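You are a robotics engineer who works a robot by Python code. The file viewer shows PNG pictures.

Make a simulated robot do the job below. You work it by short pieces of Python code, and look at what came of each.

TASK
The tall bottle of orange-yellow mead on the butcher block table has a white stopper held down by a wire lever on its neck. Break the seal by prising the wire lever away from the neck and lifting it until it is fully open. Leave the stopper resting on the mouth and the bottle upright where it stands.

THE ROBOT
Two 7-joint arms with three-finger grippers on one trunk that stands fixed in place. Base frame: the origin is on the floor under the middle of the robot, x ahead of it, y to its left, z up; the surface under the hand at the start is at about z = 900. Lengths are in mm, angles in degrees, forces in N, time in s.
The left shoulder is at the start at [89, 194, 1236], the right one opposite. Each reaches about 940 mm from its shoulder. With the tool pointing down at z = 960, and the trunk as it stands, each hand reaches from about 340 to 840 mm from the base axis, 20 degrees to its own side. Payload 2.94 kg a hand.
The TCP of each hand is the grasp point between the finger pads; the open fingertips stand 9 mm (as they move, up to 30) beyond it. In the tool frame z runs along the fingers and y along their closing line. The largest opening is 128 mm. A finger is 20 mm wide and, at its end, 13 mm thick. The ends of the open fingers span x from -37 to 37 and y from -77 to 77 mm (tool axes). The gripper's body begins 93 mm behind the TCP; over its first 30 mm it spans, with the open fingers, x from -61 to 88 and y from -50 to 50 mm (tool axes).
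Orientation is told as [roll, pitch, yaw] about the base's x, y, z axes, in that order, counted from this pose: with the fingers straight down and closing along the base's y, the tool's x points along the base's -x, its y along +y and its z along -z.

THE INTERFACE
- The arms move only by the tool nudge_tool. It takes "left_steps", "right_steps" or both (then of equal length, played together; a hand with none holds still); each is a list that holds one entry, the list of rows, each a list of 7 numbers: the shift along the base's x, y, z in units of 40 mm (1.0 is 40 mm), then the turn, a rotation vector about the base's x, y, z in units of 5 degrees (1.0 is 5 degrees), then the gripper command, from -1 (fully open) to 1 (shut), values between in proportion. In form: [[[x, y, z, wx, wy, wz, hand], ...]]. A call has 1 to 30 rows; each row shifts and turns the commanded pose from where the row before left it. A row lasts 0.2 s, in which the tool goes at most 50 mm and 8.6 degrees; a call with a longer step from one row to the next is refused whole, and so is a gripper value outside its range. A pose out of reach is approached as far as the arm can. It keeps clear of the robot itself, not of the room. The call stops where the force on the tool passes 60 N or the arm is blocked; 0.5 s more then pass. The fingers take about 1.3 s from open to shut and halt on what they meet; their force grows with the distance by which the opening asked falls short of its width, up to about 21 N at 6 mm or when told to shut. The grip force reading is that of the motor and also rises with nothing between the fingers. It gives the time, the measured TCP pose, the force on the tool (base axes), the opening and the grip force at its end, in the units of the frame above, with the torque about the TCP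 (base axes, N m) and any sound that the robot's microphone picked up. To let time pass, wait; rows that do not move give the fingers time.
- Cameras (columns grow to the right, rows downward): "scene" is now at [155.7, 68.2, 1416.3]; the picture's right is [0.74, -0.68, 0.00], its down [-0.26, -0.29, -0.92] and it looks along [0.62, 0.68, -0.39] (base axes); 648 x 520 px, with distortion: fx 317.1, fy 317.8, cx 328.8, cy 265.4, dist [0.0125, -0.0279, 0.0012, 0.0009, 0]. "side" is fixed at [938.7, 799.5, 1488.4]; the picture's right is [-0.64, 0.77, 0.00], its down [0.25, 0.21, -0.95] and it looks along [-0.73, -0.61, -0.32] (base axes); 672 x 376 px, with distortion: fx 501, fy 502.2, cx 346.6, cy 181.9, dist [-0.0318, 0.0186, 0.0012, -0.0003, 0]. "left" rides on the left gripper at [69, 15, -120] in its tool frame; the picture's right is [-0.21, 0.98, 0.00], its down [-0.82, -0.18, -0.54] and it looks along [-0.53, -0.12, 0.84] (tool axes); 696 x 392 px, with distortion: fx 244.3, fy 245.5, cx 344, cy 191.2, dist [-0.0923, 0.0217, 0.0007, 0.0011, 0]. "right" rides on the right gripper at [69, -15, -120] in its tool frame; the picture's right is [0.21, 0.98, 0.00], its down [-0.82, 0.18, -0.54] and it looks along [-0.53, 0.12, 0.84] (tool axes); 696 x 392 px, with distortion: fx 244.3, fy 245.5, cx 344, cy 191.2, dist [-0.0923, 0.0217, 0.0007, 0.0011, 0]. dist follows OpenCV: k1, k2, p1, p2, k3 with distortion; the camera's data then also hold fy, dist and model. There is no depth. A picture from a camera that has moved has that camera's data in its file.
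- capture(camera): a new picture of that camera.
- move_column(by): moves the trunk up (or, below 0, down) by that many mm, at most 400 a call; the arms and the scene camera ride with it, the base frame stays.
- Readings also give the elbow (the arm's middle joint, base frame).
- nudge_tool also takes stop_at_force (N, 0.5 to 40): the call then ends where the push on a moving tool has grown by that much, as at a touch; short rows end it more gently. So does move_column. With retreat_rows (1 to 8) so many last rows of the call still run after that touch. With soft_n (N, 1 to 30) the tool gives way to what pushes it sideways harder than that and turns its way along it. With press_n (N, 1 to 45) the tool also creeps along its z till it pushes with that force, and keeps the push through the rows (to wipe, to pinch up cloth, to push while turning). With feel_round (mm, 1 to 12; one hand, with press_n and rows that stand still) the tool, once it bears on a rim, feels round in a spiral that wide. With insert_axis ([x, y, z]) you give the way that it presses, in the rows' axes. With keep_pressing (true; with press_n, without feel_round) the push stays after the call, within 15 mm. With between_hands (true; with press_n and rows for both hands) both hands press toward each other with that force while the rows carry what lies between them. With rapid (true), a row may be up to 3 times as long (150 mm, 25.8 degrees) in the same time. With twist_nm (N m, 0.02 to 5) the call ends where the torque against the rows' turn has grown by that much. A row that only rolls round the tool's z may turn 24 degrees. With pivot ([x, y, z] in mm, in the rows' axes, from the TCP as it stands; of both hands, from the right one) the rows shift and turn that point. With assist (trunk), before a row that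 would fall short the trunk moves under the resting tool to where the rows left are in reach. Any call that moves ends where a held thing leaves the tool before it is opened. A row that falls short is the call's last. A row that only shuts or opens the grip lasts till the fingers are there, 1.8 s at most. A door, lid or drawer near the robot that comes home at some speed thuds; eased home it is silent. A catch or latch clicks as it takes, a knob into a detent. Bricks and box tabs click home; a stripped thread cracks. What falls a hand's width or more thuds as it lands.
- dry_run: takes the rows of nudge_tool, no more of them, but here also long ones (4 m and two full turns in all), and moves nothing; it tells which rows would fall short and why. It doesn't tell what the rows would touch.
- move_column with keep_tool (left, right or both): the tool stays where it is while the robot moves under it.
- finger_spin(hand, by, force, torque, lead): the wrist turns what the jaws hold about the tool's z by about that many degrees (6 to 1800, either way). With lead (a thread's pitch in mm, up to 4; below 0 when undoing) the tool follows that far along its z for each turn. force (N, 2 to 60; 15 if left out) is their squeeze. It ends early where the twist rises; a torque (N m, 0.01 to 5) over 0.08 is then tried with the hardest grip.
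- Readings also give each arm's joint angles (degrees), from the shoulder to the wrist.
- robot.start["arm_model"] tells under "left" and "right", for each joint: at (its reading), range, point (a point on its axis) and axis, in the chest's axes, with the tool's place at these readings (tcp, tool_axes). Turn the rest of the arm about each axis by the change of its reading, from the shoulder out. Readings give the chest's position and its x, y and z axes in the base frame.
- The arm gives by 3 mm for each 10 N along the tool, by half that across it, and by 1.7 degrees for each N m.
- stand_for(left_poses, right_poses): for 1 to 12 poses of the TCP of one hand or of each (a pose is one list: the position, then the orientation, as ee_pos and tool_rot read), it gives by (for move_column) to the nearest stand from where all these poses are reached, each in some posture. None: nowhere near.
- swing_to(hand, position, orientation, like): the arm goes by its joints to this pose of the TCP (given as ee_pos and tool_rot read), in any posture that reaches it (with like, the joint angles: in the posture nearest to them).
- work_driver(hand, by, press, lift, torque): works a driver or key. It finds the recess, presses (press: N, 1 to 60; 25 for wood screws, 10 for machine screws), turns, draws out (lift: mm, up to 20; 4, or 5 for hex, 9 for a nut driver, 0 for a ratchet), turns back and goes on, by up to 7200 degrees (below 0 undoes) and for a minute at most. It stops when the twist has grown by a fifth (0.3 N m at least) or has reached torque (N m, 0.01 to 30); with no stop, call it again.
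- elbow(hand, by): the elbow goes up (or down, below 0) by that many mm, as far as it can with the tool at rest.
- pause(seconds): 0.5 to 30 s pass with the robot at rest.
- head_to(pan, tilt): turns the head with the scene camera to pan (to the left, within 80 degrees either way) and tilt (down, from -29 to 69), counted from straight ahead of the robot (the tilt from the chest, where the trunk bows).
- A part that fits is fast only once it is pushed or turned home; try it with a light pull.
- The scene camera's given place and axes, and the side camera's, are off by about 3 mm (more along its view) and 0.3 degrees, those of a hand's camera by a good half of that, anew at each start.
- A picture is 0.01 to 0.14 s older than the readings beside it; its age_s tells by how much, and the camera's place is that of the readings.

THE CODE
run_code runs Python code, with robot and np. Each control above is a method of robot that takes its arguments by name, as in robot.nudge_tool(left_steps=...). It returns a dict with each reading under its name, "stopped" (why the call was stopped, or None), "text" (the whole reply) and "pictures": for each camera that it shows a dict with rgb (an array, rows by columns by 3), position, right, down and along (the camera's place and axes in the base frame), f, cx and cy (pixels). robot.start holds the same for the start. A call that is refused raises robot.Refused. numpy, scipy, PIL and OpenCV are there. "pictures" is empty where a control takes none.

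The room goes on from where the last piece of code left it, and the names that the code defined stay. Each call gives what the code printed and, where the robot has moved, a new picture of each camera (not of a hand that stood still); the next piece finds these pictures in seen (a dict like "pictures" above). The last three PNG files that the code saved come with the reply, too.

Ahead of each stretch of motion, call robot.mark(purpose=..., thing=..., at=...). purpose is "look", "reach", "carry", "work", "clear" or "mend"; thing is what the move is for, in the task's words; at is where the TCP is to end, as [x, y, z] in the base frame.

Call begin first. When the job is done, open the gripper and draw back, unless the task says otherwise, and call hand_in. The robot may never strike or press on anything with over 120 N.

Request:
begin()

```text
The code runs in /workdir/runs/start0.
time_s: 0.0
left_ee_pos: [311.0, 448.9, 1350.2]
left_tool_rot: [0.0, 0.0, -0.1]
left_force: [0.3, -0.6, 0.1]
left_ft_torque: [0.02, -0.03, 0.02]
left_width: 128.1
left_gripper_force: 0.0
left_joint angles: [77.5, 137.4, -27.7, 102.2, 132.1, -111.7, 10.8]
left_elbow: [9.7, 481.9, 1447.3]
right_ee_pos: [331.4, 66.2, 1360.1]
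right_tool_rot: [0.1, 0.1, 0.0]
right_force: [-0.1, -0.3, 0.6]
right_ft_torque: [-0.02, 0.04, 0.01]
right_width: 128.0
right_gripper_force: 0.1
right_joint angles: [138.8, 39.8, -46.7, 102.2, -52.3, 115.2, -70.4]
right_elbow: [404.8, -221.4, 1437.8]
trunk travel left (down, up): [-446.0, 101.0]
chest position: [44.1, -0.9, 1238.7]
chest axes: [[0.908, 0.0004, -0.419], [-0.0004, 1.0, 0.0], [0.419, 0.0002, 0.908]]
head pan, tilt: [47.3, 23.0]
at 0 s; pictures: scene, right, left, side
```

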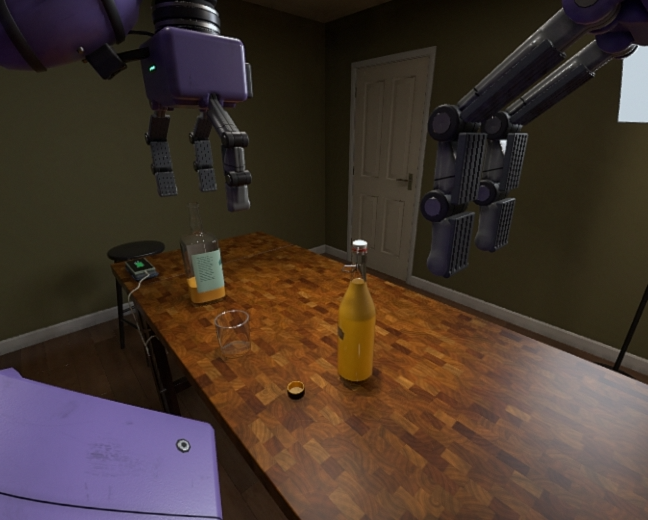

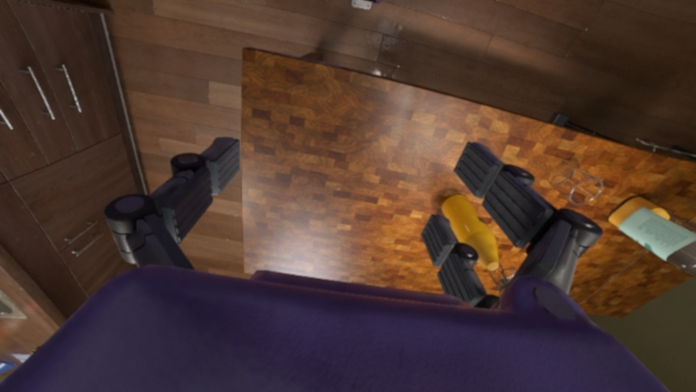

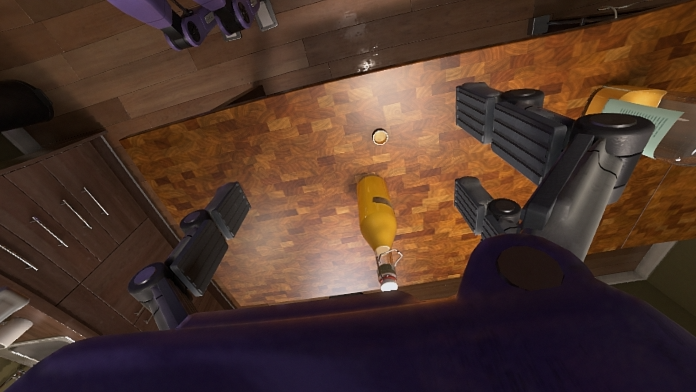

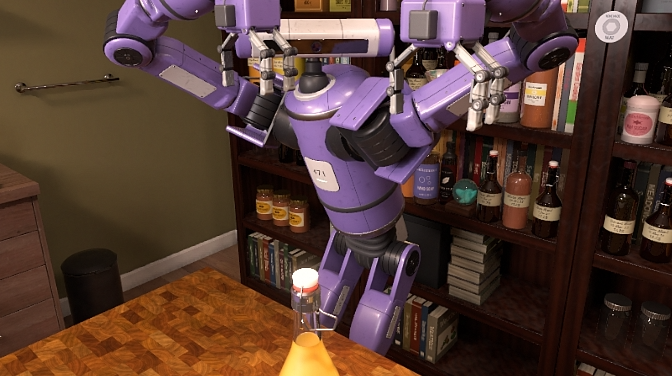

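```python
import cv2, json
from PIL import Image
S=robot.start
print(S.keys())
for k,p in S['pictures'].items():
    print(k,{a:(b if a!='rgb' else b.shape) for a,b in p.items()})
print(S['arm_model'])
def crop(p,box,s,name):
    im=p['rgb'] if isinstance(p,dict) else p
    x0,y0,x1,y1=box
    c=cv2.resize(im[y0:y1,x0:x1],None,fx=s,fy=s,interpolation=cv2.INTER_CUBIC)
    Image.fromarray(c).save(name)
P=S['pictures']
crop(P['scene'],(325,225,395,305),12,'a.png')
crop(P['left'],(355,225,425,305),12,'b.png')
crop(P['side'],(265,255,355,376),9,'c.png')
```

```text
dict_keys(['stopped', 'text', 'time_s', 'left_ee_pos', 'left_tool_rot', 'left_force', 'left_ft_torque', 'left_width', 'left_gripper_force', 'left_joint angles', 'left_elbow', 'right_ee_pos', 'right_tool_rot', 'right_force', 'right_ft_torque', 'right_width', 'right_gripper_force', 'right_joint angles', 'right_elbow', 'trunk travel left (down, up)', 'chest position', 'chest axes', 'head pan, tilt', 'pictures', 'arm_model'])
scene {'position': array([ 155.7,   68.2, 1416.3]), 'right': array([ 0.7356, -0.6774,  0.    ]), 'down': array([-0.2648, -0.2876, -0.9204]), 'along': array([ 0.6235,  0.6771, -0.3909]), 'f': 317.1, 'cx': 328.8, 'cy': 265.4, 'fy': 317.8, 'dist': array([ 0.0125, -0.0279,  0.0012,  0.0009,  0.    ]), 'model': 'radial', 'age_s': 0.046, 'rgb': (520, 648, 3)}
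right {'position': array([ 261.8,   53.1, 1478.8]), 'right': array([-2.138e-01,  9.769e-01, -4.000e-04]), 'down': array([0.8218, 0.18  , 0.5405]), 'along': array([ 0.5282,  0.1152, -0.8413]), 'f': 244.3, 'cx': 344.0, 'cy': 191.2, 'fy': 245.5, 'dist': array([-0.0923,  0.0217,  0.0007,  0.0011,  0.    ]), 'model': 'radial', 'age_s': 0.027, 'rgb': (392, 696, 3)}
left {'position': array([ 241.9,  463.1, 1470.1]), 'right': array([ 2.134e-01,  9.770e-01, -4.000e-04]), 'down': array([ 0.8225, -0.1794,  0.5398]), 'along': array([ 0.5272, -0.1154, -0.8418]), 'f': 244.3, 'cx': 344.0, 'cy': 191.2, 'fy': 245.5, 'dist': array([-0.0923,  0.0217,  0.0007,  0.0011,  0.    ]), 'model': 'radial', 'age_s': 0.025, 'rgb': (392, 696, 3)}
side {'position': array([ 938.7,  799.5, 1488.4]), 'right': array([-0.6412,  0.7674,  0.    ]), 'down': array([ 0.2482,  0.2074, -0.9462]), 'along': array([-0.7261, -0.6067, -0.3235]), 'f': 501.0, 'cx': 346.6, 'cy': 181.9, 'fy': 502.2, 'dist': array([-0.0318,  0.0186,  0.0012, -0.0003,  0.    ]), 'model': 'radial', 'age_s': 0.053, 'rgb': (376, 672, 3)}
{'left': {'at': [77.5, 137.37, -27.67, 102.2, 132.14, -111.68, 10.79], 'range': [[-66.0, 170.0], [-23.0, 147.0], [-147.0, 147.0], [2.0, 144.0], [-164.0, 164.0], [-115.0, 115.0], [-172.0, 172.0]], 'point': [[20.0, 125.6, 0.0], [41.1, 193.6, 16.1], [-12.5, 280.3, 55.4], [-119.4, 482.3, 172.4], [-58.0, 487.7, 265.9], [96.0, 447.9, 429.9], [119.1, 447.9, 379.9]], 'axis': [[0.0, -0.9553, -0.2955], [0.2164, -0.2885, 0.9327], [0.4908, -0.7937, -0.3594], [0.6469, 0.6083, -0.4599], [-0.6742, 0.1744, -0.7177], [-0.1697, -0.9823, -0.0792], [-0.4189, -0.0009, 0.908]], 'slides': [False, False, False, False, False, False, False], 'tcp': [195.7, 448.1, 213.8], 'tool_axes': [[-0.908, 0.0001, -0.4189], [-0.0003, 1.0, 0.0008], [0.4189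, 0.0009, -0.908]]}, 'right': {'at': [138.82, 39.78, -46.67, 102.22, -52.3, 115.16, -70.43], 'range': [[-66.0, 170.0], [-23.0, 147.0], [-147.0, 147.0], [2.0, 144.0], [-164.0, 164.0], [-115.0, 115.0], [-172.0, 172.0]], 'point': [[20.0, -125.6, 0.0], [34.2, -187.4, 36.1], [100.6, -205.1, 121.0], [245.1, -220.1, 332.7], [212.7, -127.8, 387.2], [109.0, 67.0, 446.6], [132.1, 67.0, 396.6]], 'axis': [[0.0, -0.9553, 0.2955], [0.7527, -0.1946, -0.629], [0.6079, -0.1617, 0.7774], [-0.7211, -0.5224, 0.4552], [-0.4536, 0.8525, 0.2598], [-0.8554, -0.3346, -0.3955], [0.4193, 0.001, -0.9078]], 'slides': [False, False, False, False, False, False, False], 'tcp': [208.8, 67.2, 230.5], 'tool_axes': [[-0.9078, 0.0003, -0.4193], [-0.0002, 1.0, 0.001], [0.4193, 0.001, -0.9078]]}}
at 0 s; pictures: a.png, b.png, c.png
```

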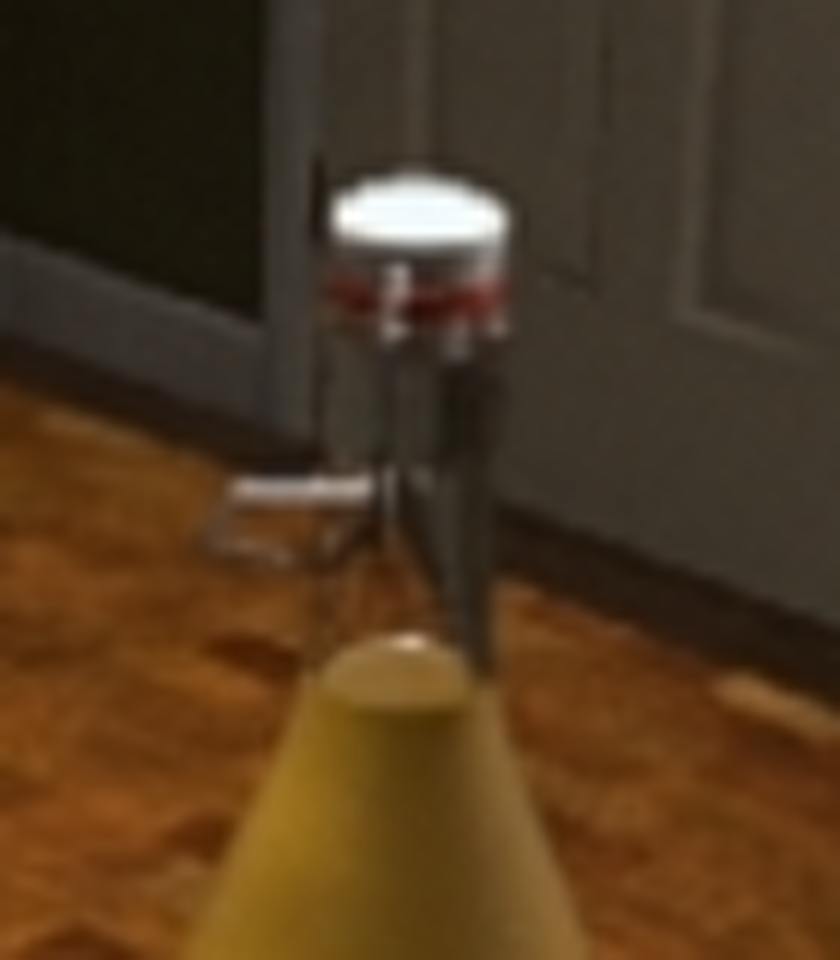

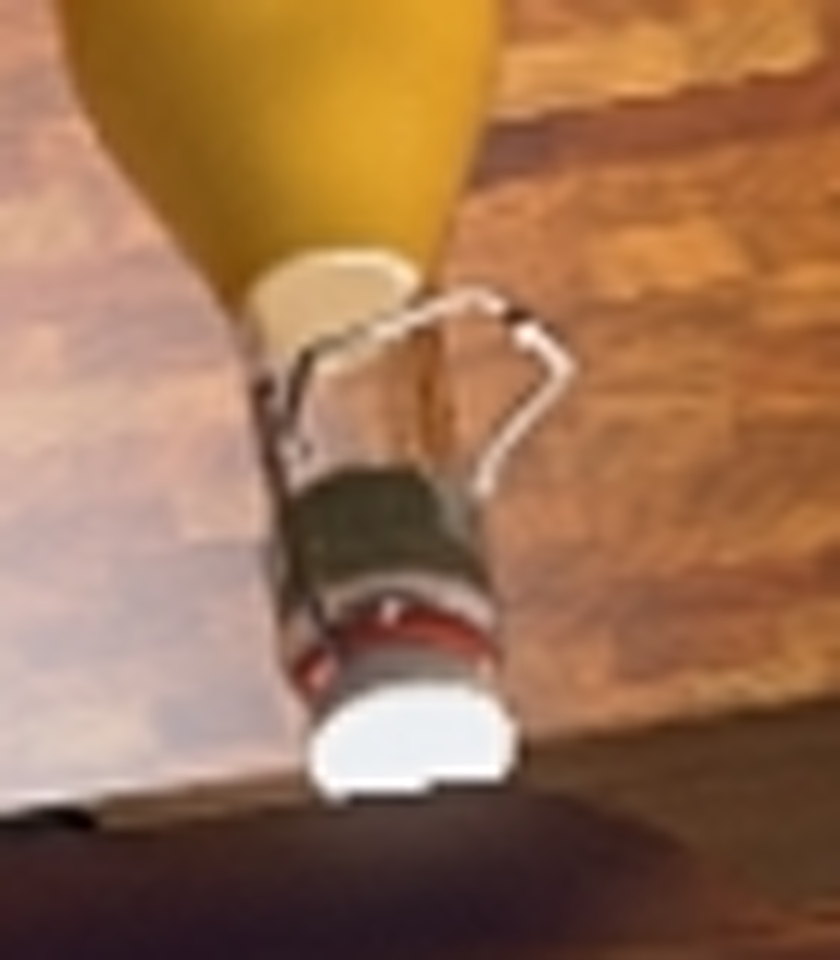

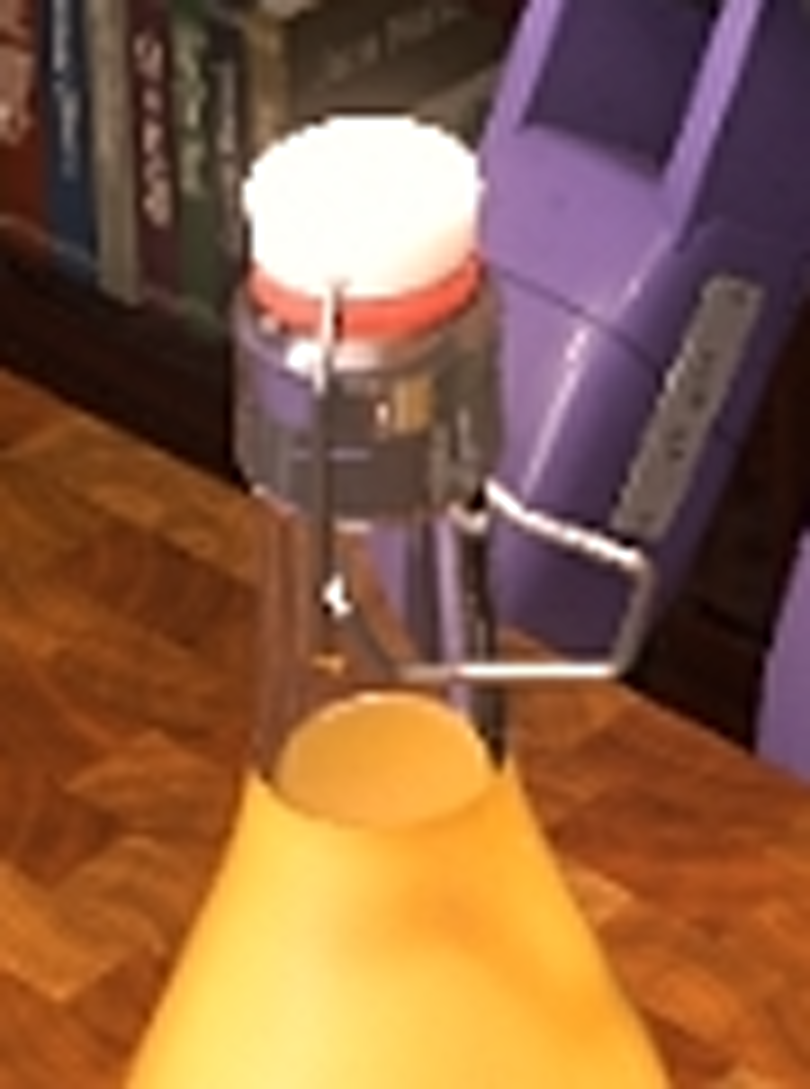

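```python
def K(p): return np.array([[p['f'],0,p['cx']],[0,p['fy'],p['cy']],[0,0,1.]])
def Rm(p): return np.array([p['right'],p['down'],p['along']])
def ray(p,u,v):
    n=cv2.undistortPoints(np.array([[[u,v]]],float),K(p),np.array(p['dist'],float))[0,0]
    d=Rm(p).T@np.array([n[0],n[1],1]); return np.array(p['position'],float),d/np.linalg.norm(d)
def proj(p,X):
    X=np.atleast_2d(np.array(X,float)); c=(X-p['position'])@Rm(p).T
    return cv2.projectPoints(c,np.zeros(3),np.zeros(3),K(p),np.array(p['dist'],float))[0][:,0]
def tri(obs):
    A=np.zeros((3,3));b=np.zeros(3);rs=[]
    for p,u,v in obs:
        o,d=ray(p,u,v);M=np.eye(3)-np.outer(d,d);A+=M;b+=M@o;rs.append((o,M))
    X=np.linalg.solve(A,b)
    return X.round(1),[round(float(np.linalg.norm(M@(X-o))),1) for o,M in rs]
def onz(p,u,v,z):
    o,d=ray(p,u,v); return o+d*(z-o[2])/d[2]
def un(box,s): return lambda u,v:(box[0]+(u+.5)/s-.5,box[1]+(v+.5)/s-.5)
A=un((325,225),12);B=un((355,225),12);C=un((265,255),9)
sc,lf,sd=P['scene'],P['left'],P['side']
print('top',tri([(sc,*A(420,212)),(lf,*B(412,745)),(sd,*C(363,180))]))
print('liq',tri([(sc,*A(397,675)),(lf,*B(332,310)),(sd,*C(385,762))]))
print('tip near side cam',tri([(sc,*A(207,545)),(lf,*B(570,370)),(sd,*C(622,670))]))
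print('tip far',tri([(sc,*A(235,490)),(lf,*B(478,297)),(sd,*C(648,565))]))
print('tip near side cam',tri([(sc,*A(235,490)),(lf,*B(570,370)),(sd,*C(622,670))]))
print('tip far',tri([(sc,*A(207,545)),(lf,*B(478,297)),(sd,*C(648,565))]))
print('bend near',tri([(lf,*B(490,455)),(sd,*C(400,672))]))
print('bend far',tri([(sc,*A(320,565)),(lf,*B(305,360)),(sd,*C(520,520))]))
print('piv near',tri([(lf,*B(483,490)),(sd,*C(335,595))]))
print('piv far',tri([(sc,*A(388,510)),(lf,*B(288,440)),(sd,*C(490,490))]))
print('base', onz(sc,356,382,900), onz(lf,372,174,900))
print('cap',tri([(sc,296,387),(lf,380,137)]))
crop(P['scene'],(170,190,410,420),4,'a.png')
crop(P['left'],(320,110,450,305),5,'b.png')
crop(P['right'],(400,130,696,310),4,'c.png')
```

```text
top (array([ 599.1,  459.7, 1217.7]), [2.2, 1.8, 2.6])
liq (array([ 598.4,  459.4, 1134.9]), [2.7, 1.9, 2.1])
tip near side cam (array([ 588.7,  492.4, 1156.9]), [8.4, 6.7, 3.7])
tip far (array([ 576.1,  481.9, 1163.6]), [3.0, 3.0, 0.1])
tip near side cam (array([ 591.9,  493.3, 1160.5]), [2.5, 2.0, 1.8])
tip far (array([ 573.1,  481. , 1160.1]), [2.8, 2.3, 1.9])
bend near (array([ 611.3,  477.7, 1162.8]), [4.0, 4.0])
bend far (array([ 576.7,  458. , 1161.7]), [2.0, 4.1, 2.3])
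piv near (array([ 613.2,  473. , 1170.4]), [7.3, 7.3])
piv far (array([ 584.3,  454.7, 1169.6]), [2.0, 4.9, 6.4])
base [573.93759647 432.87218428 900.        ] [562.01154768 469.13783078 900.        ]
cap (array([460.9, 503.6, 909.3]), [0.2, 0.2])
at 0 s; pictures: a.png, b.png, c.png
```

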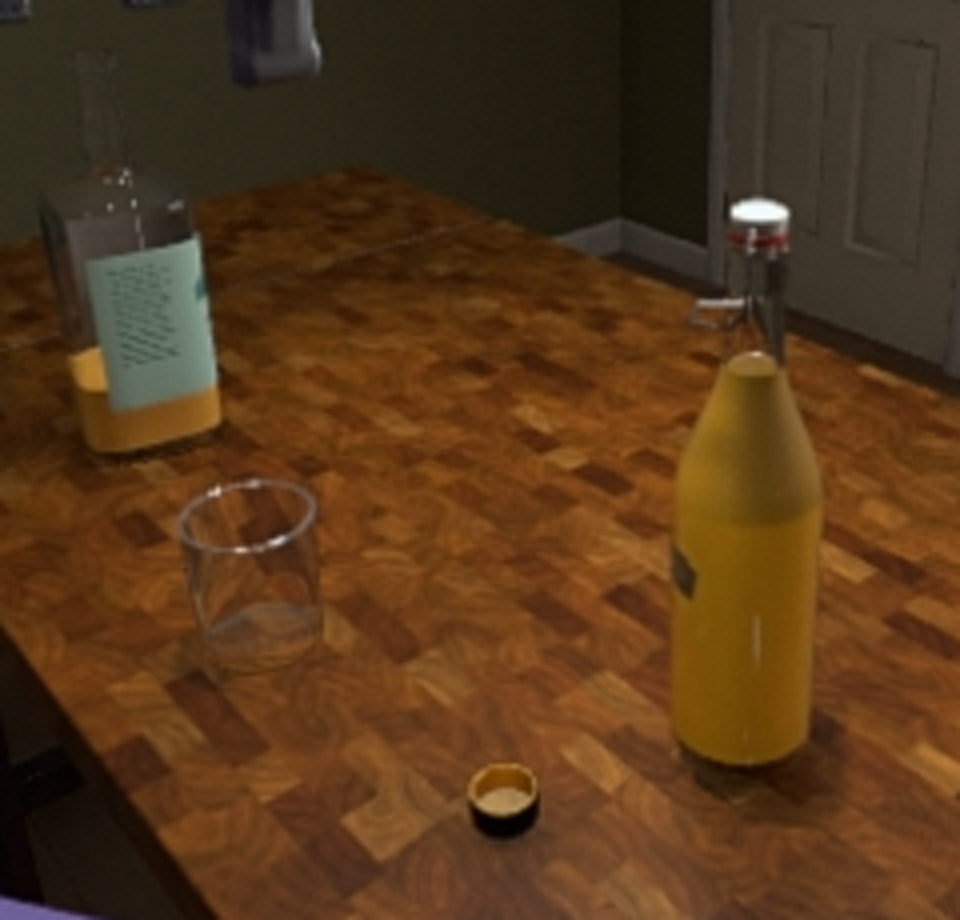

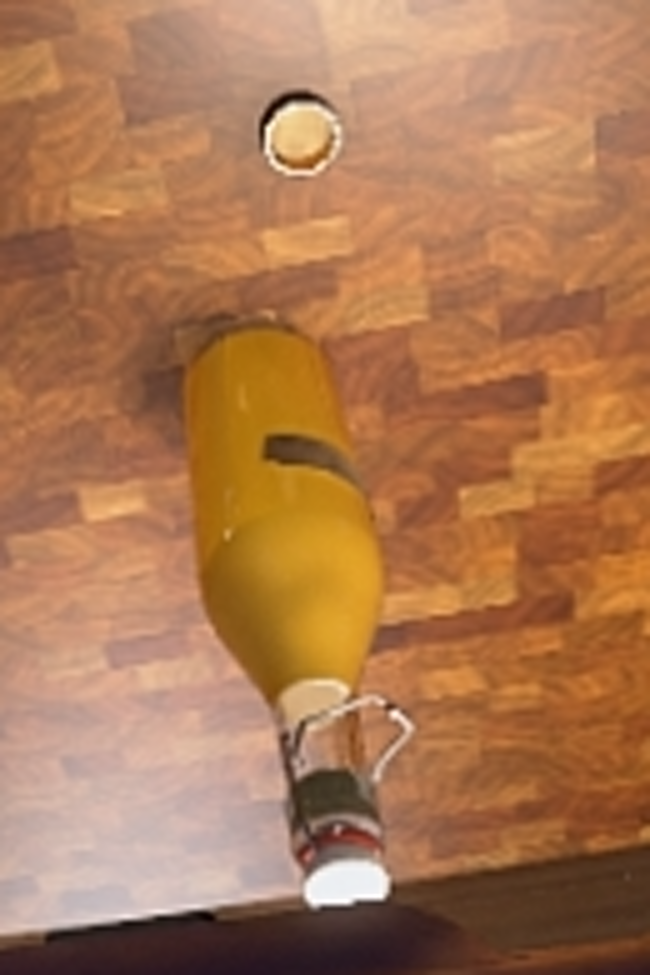

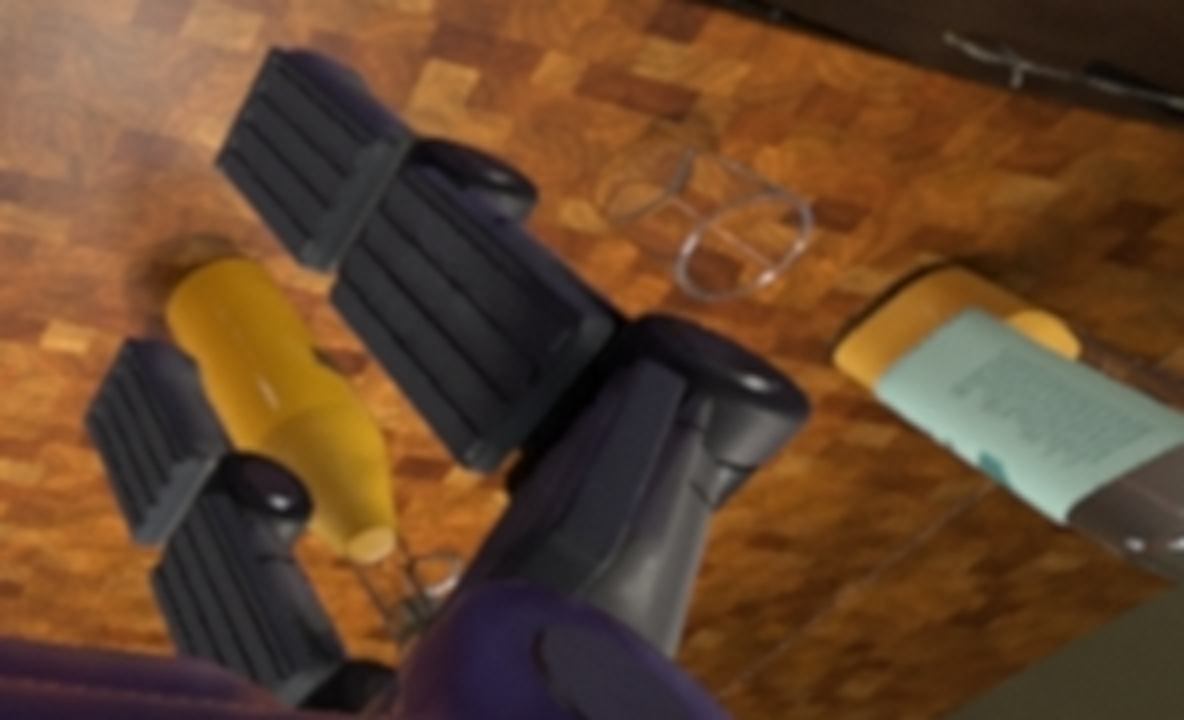

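```python
from scipy.optimize import least_squares
from scipy.spatial.transform import Rotation as Rot
def model(x):
    cx,cy,az,zt,zl,r0,w0,z0,r1,w1,z1,r2,w2,z2=x[:14]
    o=np.array([np.cos(np.radians(az)),np.sin(np.radians(az)),0]);a=np.array([o[1],-o[0],0]);c=np.array([cx,cy,0]);Z=np.array([0,0,1.])
    return dict(top=c+zt*Z,liq=c+zl*Z,pn=c+r0*o+w0*a+z0*Z,pf=c+r0*o-w0*a+z0*Z,bn=c+r1*o+w1*a+z1*Z,bf=c+r1*o-w1*a+z1*Z,tn=c+r2*o+w2*a+z2*Z,tf=c+r2*o-w2*a+z2*Z)
obs=[(0,'top',A(420,212)),(1,'top',B(412,745)),(2,'top',C(363,180)),(0,'liq',A(397,675)),(1,'liq',B(332,310)),(2,'liq',C(385,762)),
(0,'tn',A(235,490)),(1,'tn',B(570,370)),(2,'tn',C(622,670)),(0,'tf',A(207,545)),(1,'tf',B(478,297)),(2,'tf',C(648,565)),
(2,'bn',C(395,672)),(0,'bf',A(320,565)),(1,'bf',B(305,360)),(2,'bf',C(520,520)),(2,'pn',C(335,595)),(0,'pf',A(388,515)),(1,'pf',B(288,440))]
cams=[sc,lf,sd]
def res(x):
    m=model(x);r=[]
    for i,k,uv in obs: r+=list(proj(cams[i],m[k]+x[14+3*i:17+3*i])[0]-uv)
    return np.r_[np.array(r)/0.5,x[14:17]/4,x[17:20]/2.3,x[20:23]/4]
x0=np.r_[599,459,121,1217,1135,0,17,1170,6,17,1162,32,11,1160,np.zeros(9)]
f=least_squares(res,x0);print(f.x.round(1));print((f.fun*.5).round(1))
# bottle radius profile from the scene and left cameras
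def rad(p,u,v,c):
    o,d=ray(p,u,v);t=((c-o[:2])@d[:2])/(d[:2]@d[:2]);X=o+t*d
    return round(float(np.cross(np.r_[d[:2]/np.linalg.norm(d[:2]),0],np.r_[X[:2]-c,0])[2]),1),round(X[2],1)
A2=un((170,190),4);B2=un((320,110),5)
c=f.x[:2]
for uv in [(674,500),(822,500),(672,600),(817,600),(672,720),(809,720)]: print(rad(sc,*A2(*uv),c+f.x[14:16]))
for uv in [(200,580),(382,560),(187,380),(330,365)]: print(rad(lf,*B2(*uv),c+f.x[17:19]))
for uv in [(245,190),(483,185),(232,330),(500,320),(238,460),(503,440),(255,540),(490,560),(248,770),(514,760),(130,1080),(668,1080)]: print('side',rad(sd,*C(*uv),c+f.x[20:22]))
print('glass',onz(sc,*A2(262,640),900),'whisky',onz(sc,*A2(150,440),900), rad(sc,*A2(95,52),onz(sc,*A2(150,440),900)[:2]))
print('table edge',onz(lf,122,138,900),onz(lf,530,42,900),onz(P['right'],243,47,900),onz(P['right'],243,270,900))
crop(sc,(80,0,290,230),4,'a.png');crop(sc,(400,0,648,290),4,'b.png');crop(sd,(200,0,540,150),4,'c.png')
```

```text
[ 5.9890e+02  4.5920e+02  1.1760e+02  1.2181e+03  1.1354e+03 -9.0000e-01
  1.6300e+01  1.1713e+03  9.2000e+00  1.9000e+01  1.1620e+03  3.2400e+01
  1.0900e+01  1.1610e+03 -2.1000e+00  0.0000e+00 -2.4000e+00  7.0000e-01
  4.0000e-01  5.0000e-01  1.0000e-01 -1.2000e+00  8.0000e-01]
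[-0.2  0.2 -1.   0.5  0.8  0.1  0.2  0.  -0.5  0.1  0.3  0.   0.4 -0.2
 -0.7  0.6 -0.8  0.3 -0.4 -0.8  0.5  0.2  0.9  0.6  1.7  1.   0.1  0.3
  1.7 -1.1 -2.9 -1.6 -0.1 -0.4 -0.1  0.3  0.  -0.5 -0.3  0.  -0.3  0.1
  0.1  0.1  0.  -0.1  0.1]
(39.5, np.float64(1051.8))
(-39.3, np.float64(1056.7))
(39.9, np.float64(987.1))
(-40.2, np.float64(993.1))
(39.1, np.float64(903.0))
(-40.1, np.float64(910.2))
(-38.7, np.float64(1058.0))
(41.0, np.float64(1064.6))
(-37.0, np.float64(889.3))
(41.9, np.float64(901.5))
side (14.9, np.float64(1218.6))
side (-13.5, np.float64(1217.7))
side (17.2, np.float64(1199.7))
side (-15.3, np.float64(1199.2))
side (17.1, np.float64(1181.5))
side (-15.3, np.float64(1182.4))
side (15.5, np.float64(1169.9))
side (-13.4, np.float64(1165.2))
side (17.5, np.float64(1136.5))
side (-15.9, np.float64(1135.7))
side (34.3, np.float64(1091.7))
side (-35.1, np.float64(1086.6))
glass [429.47628597 720.14314697 900.        ] whisky [ 485.5896217  1023.30354267  900.        ] (-7.2, np.float64(1221.8))
table edge [ 315.13425497 -145.37210926  900.        ] [318.85528239 846.55834324 900.        ] [ 318.01641976 -154.08158175  900.        ] [1037.96043327 -156.54777274  900.        ]
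at 0 s; pictures: a.png, b.png, c.png
```

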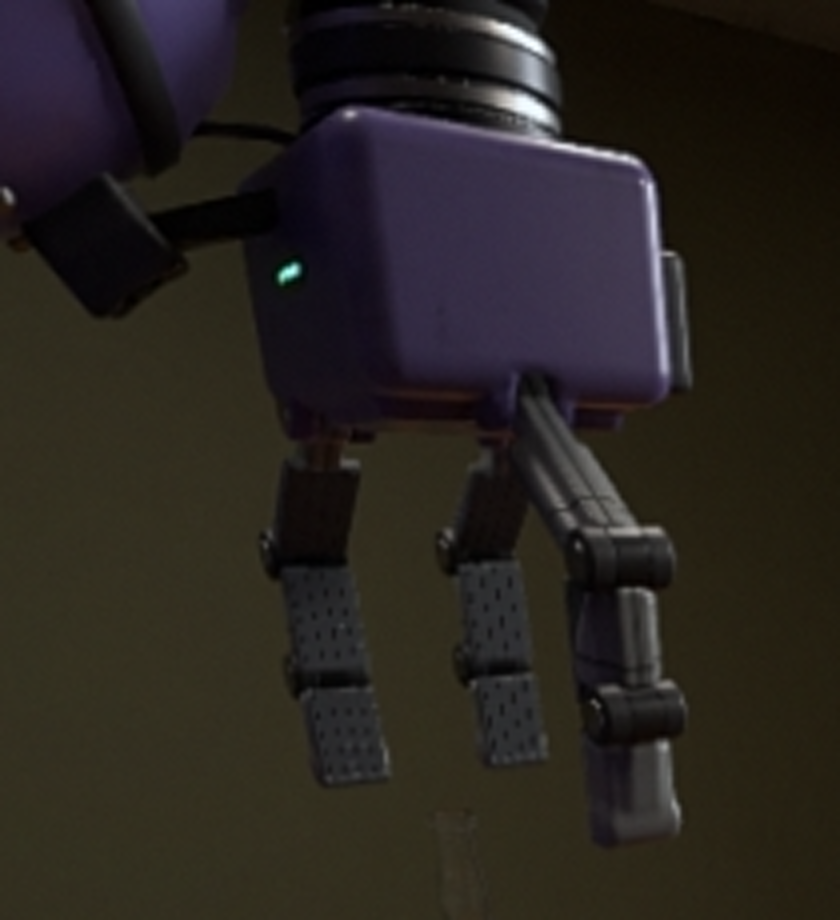

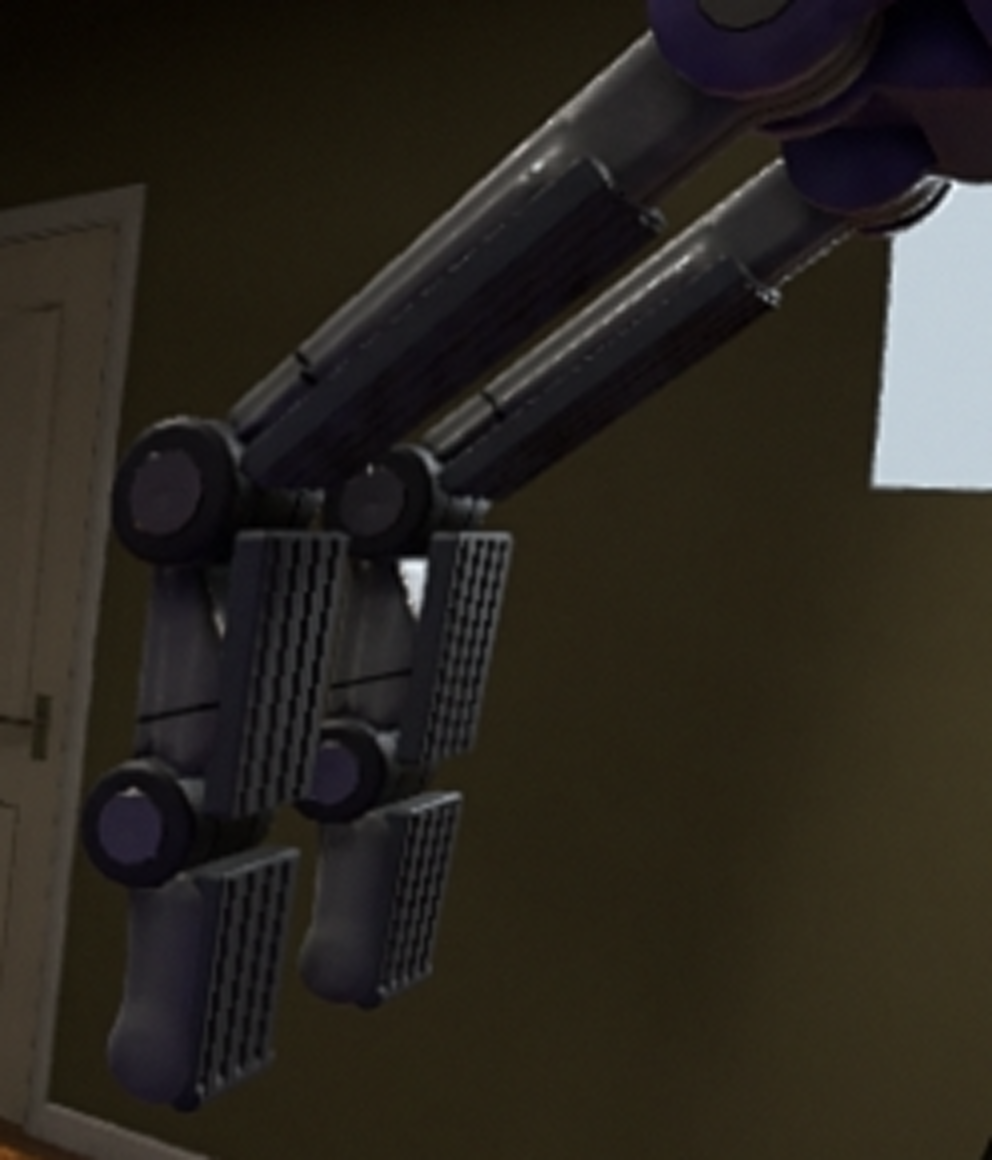

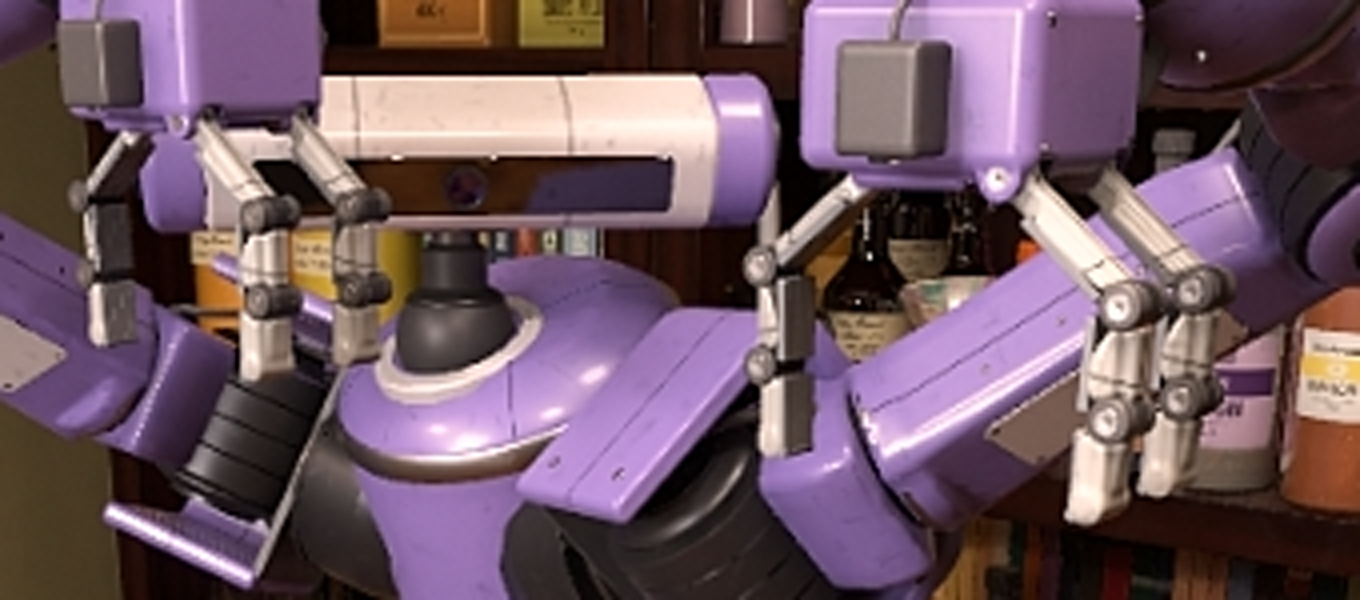

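```python
R0=np.diag([-1.,1,-1])
def rpy2R(r): return Rot.from_euler('xyz',r,degrees=True).as_matrix()@R0
def R2rpy(R): return Rot.from_matrix(R@R0).as_euler('xyz',degrees=True)
def pose(r,h): return np.array(r[h+'_ee_pos'],float),rpy2R(r[h+'_tool_rot'])
def uv(az,el=0): return np.array([np.cos(np.radians(az))*np.cos(np.radians(el)),np.sin(np.radians(az))*np.cos(np.radians(el)),np.sin(np.radians(el))])
Z=np.array([0,0,1.])
def rows(p0,Ra,poses,g):
    out=[];p,R=p0,Ra
    for i,(q,Q) in enumerate(poses):
        w=Rot.from_matrix(Q@R.T).as_rotvec(degrees=True)
        out.append([*map(float,(q-p)/40),*map(float,w/5),float(g if np.isscalar(g) else g[i])]);p,R=q,Q
    return [out]
def slerp(Ra,Rb,t): return Rot.from_rotvec(Rot.from_matrix(Rb@Ra.T).as_rotvec()*t).as_matrix()@Ra
def bez(pts,t):
    pts=[np.array(p,float) for p in pts]
    while len(pts)>1: pts=[a*(1-t)+b*t for a,b in zip(pts,pts[1:])]
    return pts[0]
sm=lambda t:(lambda s:s*s*(3-2*s))(min(max(t,0),1))
AM=S['arm_model']
def fk(h,q,r=S):
    m=AM[h];R=np.eye(3);t=np.zeros(3);pts=[]
    for i in range(7):
        a=np.array(m['axis'][i]);pt=np.array(m['point'][i]);pts.append(R@pt+t)
        Ri=Rot.from_rotvec(a*np.radians(q[i]-m['at'][i])).as_matrix()
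        t=R@(pt-Ri@pt)+t;R=R@Ri
    Cx=np.array(r['chest axes']).T;cp=np.array(r['chest position'])
    return Cx@(R@np.array(m['tcp'])+t)+cp,Cx@R@np.array(m['tool_axes']).T,[Cx@p+cp for p in pts]
def ik(h,p,R,q0,r=S):
    lo,hi=np.array(AM[h]['range']).T
    def e(q):
        a,b,_=fk(h,q,r);return np.r_[a-p,Rot.from_matrix(b@R.T).as_rotvec(degrees=True)*4,(q-q0)*.02]
    s=least_squares(e,np.clip(q0,lo+.01,hi-.01),bounds=(lo,hi));return s.x,np.linalg.norm(s.fun[:6])
np.set_printoptions(suppress=True,precision=1,linewidth=160)
pL,RL=pose(S,'left');pR,RR=pose(S,'right')
print(fk('left',S['left_joint angles'])[:2])
print('thumb pad',proj(lf,[pL+RL@np.array(v) for v in [(10,-64,9),(-10,-64,9),(10,-64,-16),(-10,-64,-16)]]))
crop(lf,(120,170,270,330),6,'a.png')
BC=np.array([598.9,459.2,0]);o=uv(119);a=uv(29)
RLw=np.c_[o,Z,a]
pLw=BC+o*32+Z*(1161-10+64)+a*5
def Rr(az,el): z=uv(az,el);y=uv(az+90);return np.c_[np.cross(y,z),y,z]
for az,el in[(55,-5),(65,-5),(75,-5)]:
    Rg=Rr(az,el);pg=BC+Z*1020
    ps=[(bez([pR,pg-Rg[:,2]*230+Z*60,pg],t),slerp(RR,Rg,min(1,t/.8))) for t in np.linspace(0,1,21)[1:]]
    print(az,robot.dry_run(right_steps=rows(pR,RR,ps,-1))['text'])
    q=np.array(S['right_joint angles'])
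    for i,(p_,R_) in enumerate(ps):
        q,e=ik('right',p_,R_,q)
        if i%4==3: print(q,round(e,1),fk('right',q)[2][3])
ps=[(bez([pL,pLw-a*120,pLw],t),slerp(RL,RLw,min(1,t/.85))) for t in np.linspace(0,1,21)[1:]]
PV=BC+Z*1171.3
for th in range(10,91,10):
    Q=Rot.from_rotvec(a*np.radians(th)).as_matrix();ps.append((PV+Q@(pLw-PV),Q@RLw))
print(robot.dry_run(left_steps=rows(pL,RL,ps,-1))['text'])
q=np.array(S['left_joint angles'])
for i,(p_,R_) in enumerate(ps):
    q,e=ik('left',p_,R_,q)
    if i%2==1: print(p_,q,round(e,1),fk('left',q)[2][3])
```

```text
(array([ 311. ,  447.6, 1350.8]), array([[-1., -0., -0.],
       [-0.,  1.,  0.],
       [ 0.,  0., -1.]]))
thumb pad [[241.1 179.8]
 [253.9 205.6]
 [224.8 203.4]
 [240.8 231.2]]
55 right hand would fall short: row 13, 14, 15, 16, 17, 19 (row 13: joint 5 at its end (1 is at the shoulder); short by 7.0 mm and 2.0 degrees; another posture of the arm reaches the last pose; with assist the robot looks for a place from which the rows are in reach)
[131.2  35.3 -52.6 115.1 -82.7 100.7 -79.4] 0.0 [ 431.8 -201.2 1386.9]
[ 123.3   30.8  -65.5  121.7 -118.1   85.7  -83.6] 0.0 [ 450. -183. 1325.]
[ 113.4   25.2  -79.7  115.8 -157.3   68.7  -85.8] 0.0 [ 456.9 -165.7 1244.3]
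[  62.1   -2.8  -39.3   92.1 -164.    34.6 -172. ] 22.8 [291.4 -99.3 947.3]
[  72.8  -11.1  -38.5   63.4 -164.    18.3 -172. ] 18.3 [312.9 -33.9 996.9]
65 every row is in reach
[128.7  37.2 -51.2 115.3 -83.2  99.7 -83.5] 0.0 [ 435.2 -216.5 1375.1]
[ 117.8   34.5  -62.   122.  -118.    81.3  -92.4] 0.0 [ 453.6 -215.5 1298. ]
[ 104.9   29.8  -72.8  115.2 -154.9   57.9  -99.7] 0.0 [ 454.5 -209.4 1201.6]
[  73.9   10.1  -52.2   90.7 -164.    25.6 -151.8] 0.0 [ 363.7 -152.2  999.9]
[  82.    -2.   -54.    62.5 -163.1   11.2 -152.8] 0.0 [ 363.8  -65.  1033.9]
75 every row is in reach
[126.4  38.6 -49.8 114.8 -83.5  98.6 -87.9] 0.0 [ 437.8 -229.4 1363.3]
[ 112.7   37.3  -58.3  120.5 -116.2   76.6 -102.1] 0.0 [ 453.4 -241.4 1272.3]
[  98.6   32.5  -66.3  111.7 -145.7   47.1 -116.3] 0.0 [ 446.9 -237.8 1170.8]
[  89.9   20.7  -69.3   84.8 -164.     7.4 -129.6] 0.0 [ 425.5 -183.4 1094.2]
[  94.4    4.1  -71.9   56.4 -163.8   -4.3 -130. ] 0.0 [ 406.3  -75.5 1098.3]
every row is in reach
[ 344.7  446.2 1324.5] [  78.2  136.   -27.4  110.5  122.7 -103.7    9.8] 0.0 [  13.2  486.2 1440.5]
[ 377.   444.9 1301.5] [ 78.2 134.7 -27.6 118.5 112.4 -95.9  10.3] 0.0 [  19.5  490.  1437.3]
[ 408.1  445.2 1281.2] [ 77.3 133.6 -28.8 126.  100.6 -88.7  12. ] 0.0 [  26.7  493.  1435.1]
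[ 437.7  447.  1263.7] [ 75.5 132.5 -31.1 132.7  86.4 -82.4  15.1] 0.0 [  35.9  495.9 1433.2]
[ 466.1  450.3 1248.8] [ 72.6 130.9 -34.5 138.1  69.4 -77.7  19.4] 0.0 [  48.4  499.6 1430.2]
[ 493.1  455.2 1236.6] [ 68.9 128.8 -39.2 141.5  49.6 -75.   24.1] 0.0 [  64.5  505.  1423.9]
[ 518.8  461.5 1227.2] [ 64.3 126.1 -44.6 142.3  28.1 -73.8  28.3] 0.0 [  82.4  511.6 1413.6]
[ 543.1  469.4 1220.4] [ 59.5 122.9 -49.9 140.1   6.6 -73.2  31.7] 0.0 [  99.7  519.  1399.1]
[ 566.1  478.7 1216.4] [ 57.2 119.6 -51.7 135.6  -3.7 -71.7  32.2] 0.0 [ 113.5  525.9 1382.7]
[ 587.8  489.6 1215. ] [ 57.5 116.8 -50.9 131.1  -3.6 -69.2  30.2] 0.0 [ 123.4  530.7 1369.1]
[ 595.9  474.9 1223.3] [ 57.7 114.4 -47.4 131.2  -1.  -71.    6. ] 0.0 [ 132.4  533.6 1358.7]
[ 605.   458.5 1225.3] [ 58.8 110.6 -45.3 131.2   0.4 -73.6 -18.4] 0.0 [ 146.3  537.6 1340.6]
[ 613.9  442.5 1220.9] [ 60.8 106.2 -45.4 130.9   0.3 -76.5 -42.1] 0.0 [ 163.2  540.3 1319.1]
[ 621.4  428.8 1210.4] [ 63.2 102.1 -47.4 130.5  -1.1 -79.1 -64.2] 0.0 [ 180.   540.5 1299.4]
at 0 s; pictures: scene, side, a.png
```

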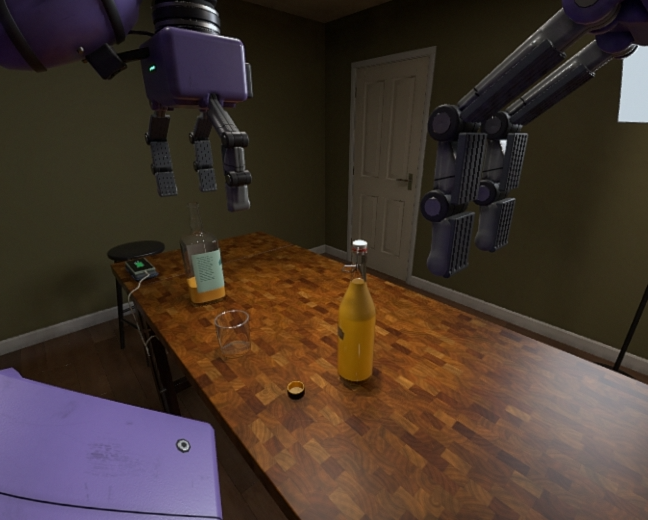

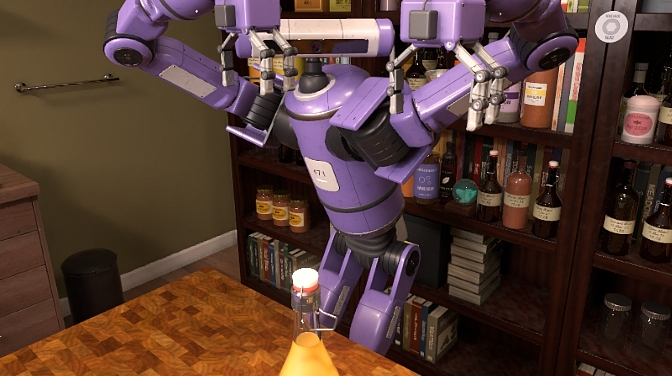

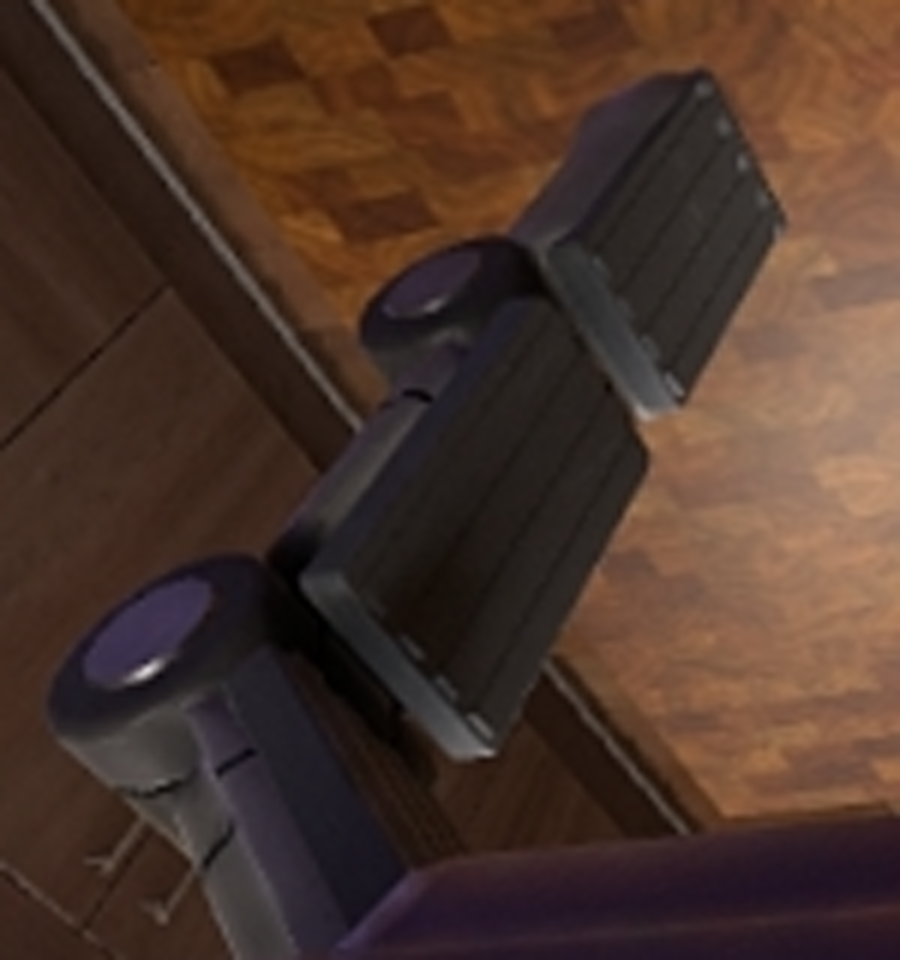

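```python
def box(x,y,z,n=5): return np.array(np.meshgrid(np.linspace(*x,n),np.linspace(*y,n),np.linspace(*z,n))).reshape(3,-1).T
HP=np.vstack([box((-10,10),(-77,-64),(-23,9)),box((-13,13),(-84,-64),(-62,-23)),box((17,37),(64,84),(-62,9)),box((-37,-17),(64,84),(-62,9)),box((-61,88),(-50,50),(-170,-93),7)])
prof=np.array([(900,40),(1055,40),(1089,35),(1136,16.7),(1167,14.5),(1180,14.5),(1181,16.2),(1202,16.2),(1203,14.2),(1219,14.2)])
zz=np.arange(900,1219.1,1);rr=np.interp(zz,*prof.T)
def clear(p,R,pts=HP):
    W=p+pts@R.T;r=np.hypot(*(W[:,:2]-BC[:2]).T)
    d=np.hypot(np.maximum(r[:,None]-rr,0),W[:,2:3]-zz);return round(d.min(),1)
Rg=Rr(75,-5);pg=BC+Z*1021-Rg[:,2]*6
pgp=pg-Rg[:,2]*70
pLp=pLw-a*50
N=22
ts=[0.5*t+0.5*sm(t) for t in np.linspace(0,1,N+1)[1:]]
psR=[(bez([pR,pgp-Rg[:,2]*150+Z*60,pgp],t),slerp(RR,Rg,t)) for t in ts]
psL=[(bez([pL,pLp-a*60+o*25,pLp],t),slerp(RL,RLw,t)) for t in ts]
rl,rr_=rows(pL,RL,psL,-1),rows(pR,RR,psR,-1)
print([clear(*x) for x in psL]);print([clear(*x) for x in psR])
for r_ in (rl,rr_): print(np.linalg.norm(np.array(r_[0])[:,:3],axis=1).max()*40,np.linalg.norm(np.array(r_[0])[:,3:6],axis=1).max()*5)
print(robot.dry_run(left_steps=rl,right_steps=rr_)['text'])
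print([clear(*x) for x in ps[19:]])
```

```text
[np.float64(260.8), np.float64(248.3), np.float64(234.4), np.float64(219.3), np.float64(203.5), np.float64(187.4), np.float64(171.4), np.float64(155.9), np.float64(141.0), np.float64(127.1), np.float64(114.5), np.float64(103.3), np.float64(93.6), np.float64(85.5), np.float64(79.0), np.float64(73.6), np.float64(62.4), np.float64(51.8), np.float64(42.7), np.float64(35.1), np.float64(29.1), np.float64(24.5)]
[np.float64(378.3), np.float64(359.6), np.float64(338.8), np.float64(316.6), np.float64(293.7), np.float64(270.7), np.float64(248.3), np.float64(227.1), np.float64(206.6), np.float64(188.4), np.float64(172.2), np.float64(157.7), np.float64(140.4), np.float64(122.4), np.float64(106.3), np.float64(92.5), np.float64(81.3), np.float64(72.3), np.float64(64.8), np.float64(58.9), np.float64(54.1), np.float64(50.6)]
17.83742995437501 5.949365130600058
32.57969846445463 6.150079429729249
every row is in reach
[np.float64(5.5), np.float64(9.9), np.float64(12.6), np.float64(14.6), np.float64(15.5), np.float64(14.8), np.float64(12.5), np.float64(10.5), np.float64(7.7), np.float64(4.2)]
at 0 s; pictures: scene, side
```

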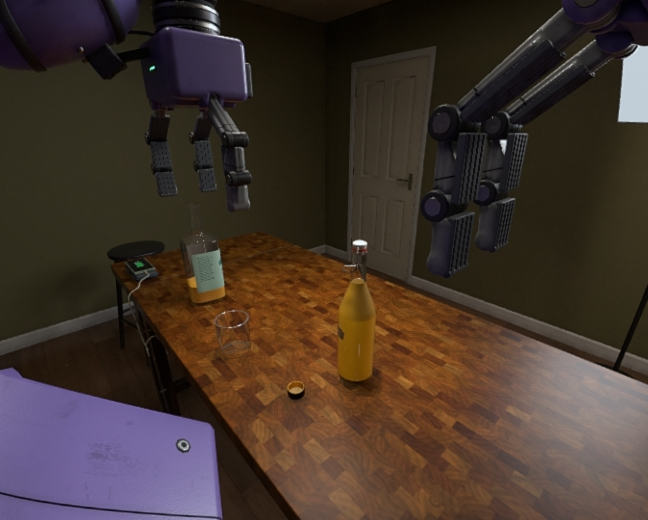

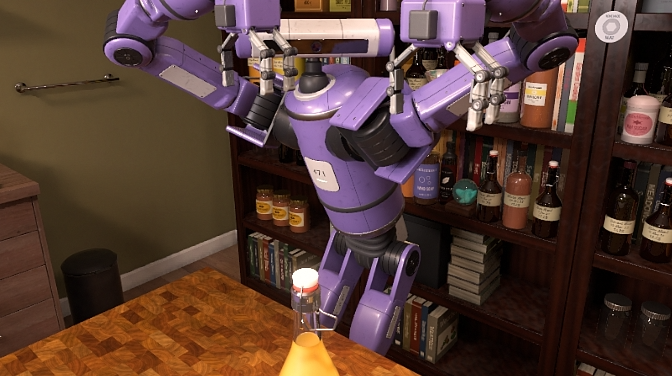

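```python
pLp=BC+o*34+Z*(1161-7+64)-a*47
psL=[(bez([pL,pLp-a*60+o*25,pLp],t),slerp(RL,RLw,t)) for t in ts]
rl=rows(pL,RL,psL,-1)
robot.mark(purpose='reach',thing='bottle of mead and its wire lever',at=[float(v) for v in pgp])
r=robot.nudge_tool(left_steps=rl,right_steps=rr_)
print(r['text']);print(pLp,R2rpy(RLw),pgp,R2rpy(Rg))
```

```text
time_s: 4.9
left_ee_pos: [542.0, 464.4, 1217.5]
left_tool_rot: [90.2, 0.0, -60.9]
left_force: [-0.3, -0.5, -0.8]
left_ft_torque: [0.0, -0.03, 0.0]
left_width: 128.1
left_gripper_force: 0.0
left_joint angles: [56.0, 122.6, -51.4, 140.9, -3.6, -75.2, 34.1]
left_elbow: [104.1, 522.3, 1397.1]
right_ee_pos: [577.6, 385.9, 1026.6]
right_tool_rot: [-1.8, -85.2, 76.8]
right_force: [0.3, 0.4, 0.1]
right_ft_torque: [0.0, -0.02, 0.0]
right_width: 128.0
right_gripper_force: 0.0
right_joint angles: [87.6, 16.8, -69.1, 78.0, -162.4, 3.5, -134.9]
right_elbow: [415.1, -163.5, 1071.6]
left joints allow a turn about the tool's z of: [230.0, -140.0]
right joints allow a turn about the tool's z of: [280.0, -40.0]
trunk travel left (down, up): [-446.0, 101.0]
chest position: [44.1, -0.9, 1238.5]
chest axes: [[0.9078, 0.0, -0.4194], [0.0, 1.0, 0.0], [0.4194, 0.0, 0.9078]]
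head pan, tilt: [47.3, 23.0]
[ 541.3  466.2 1218. ] [ 90.   0. -61.] [ 579.3  386.1 1027.6] [  0. -85.  75.]
at 5 s; pictures: scene, right, left, side
```

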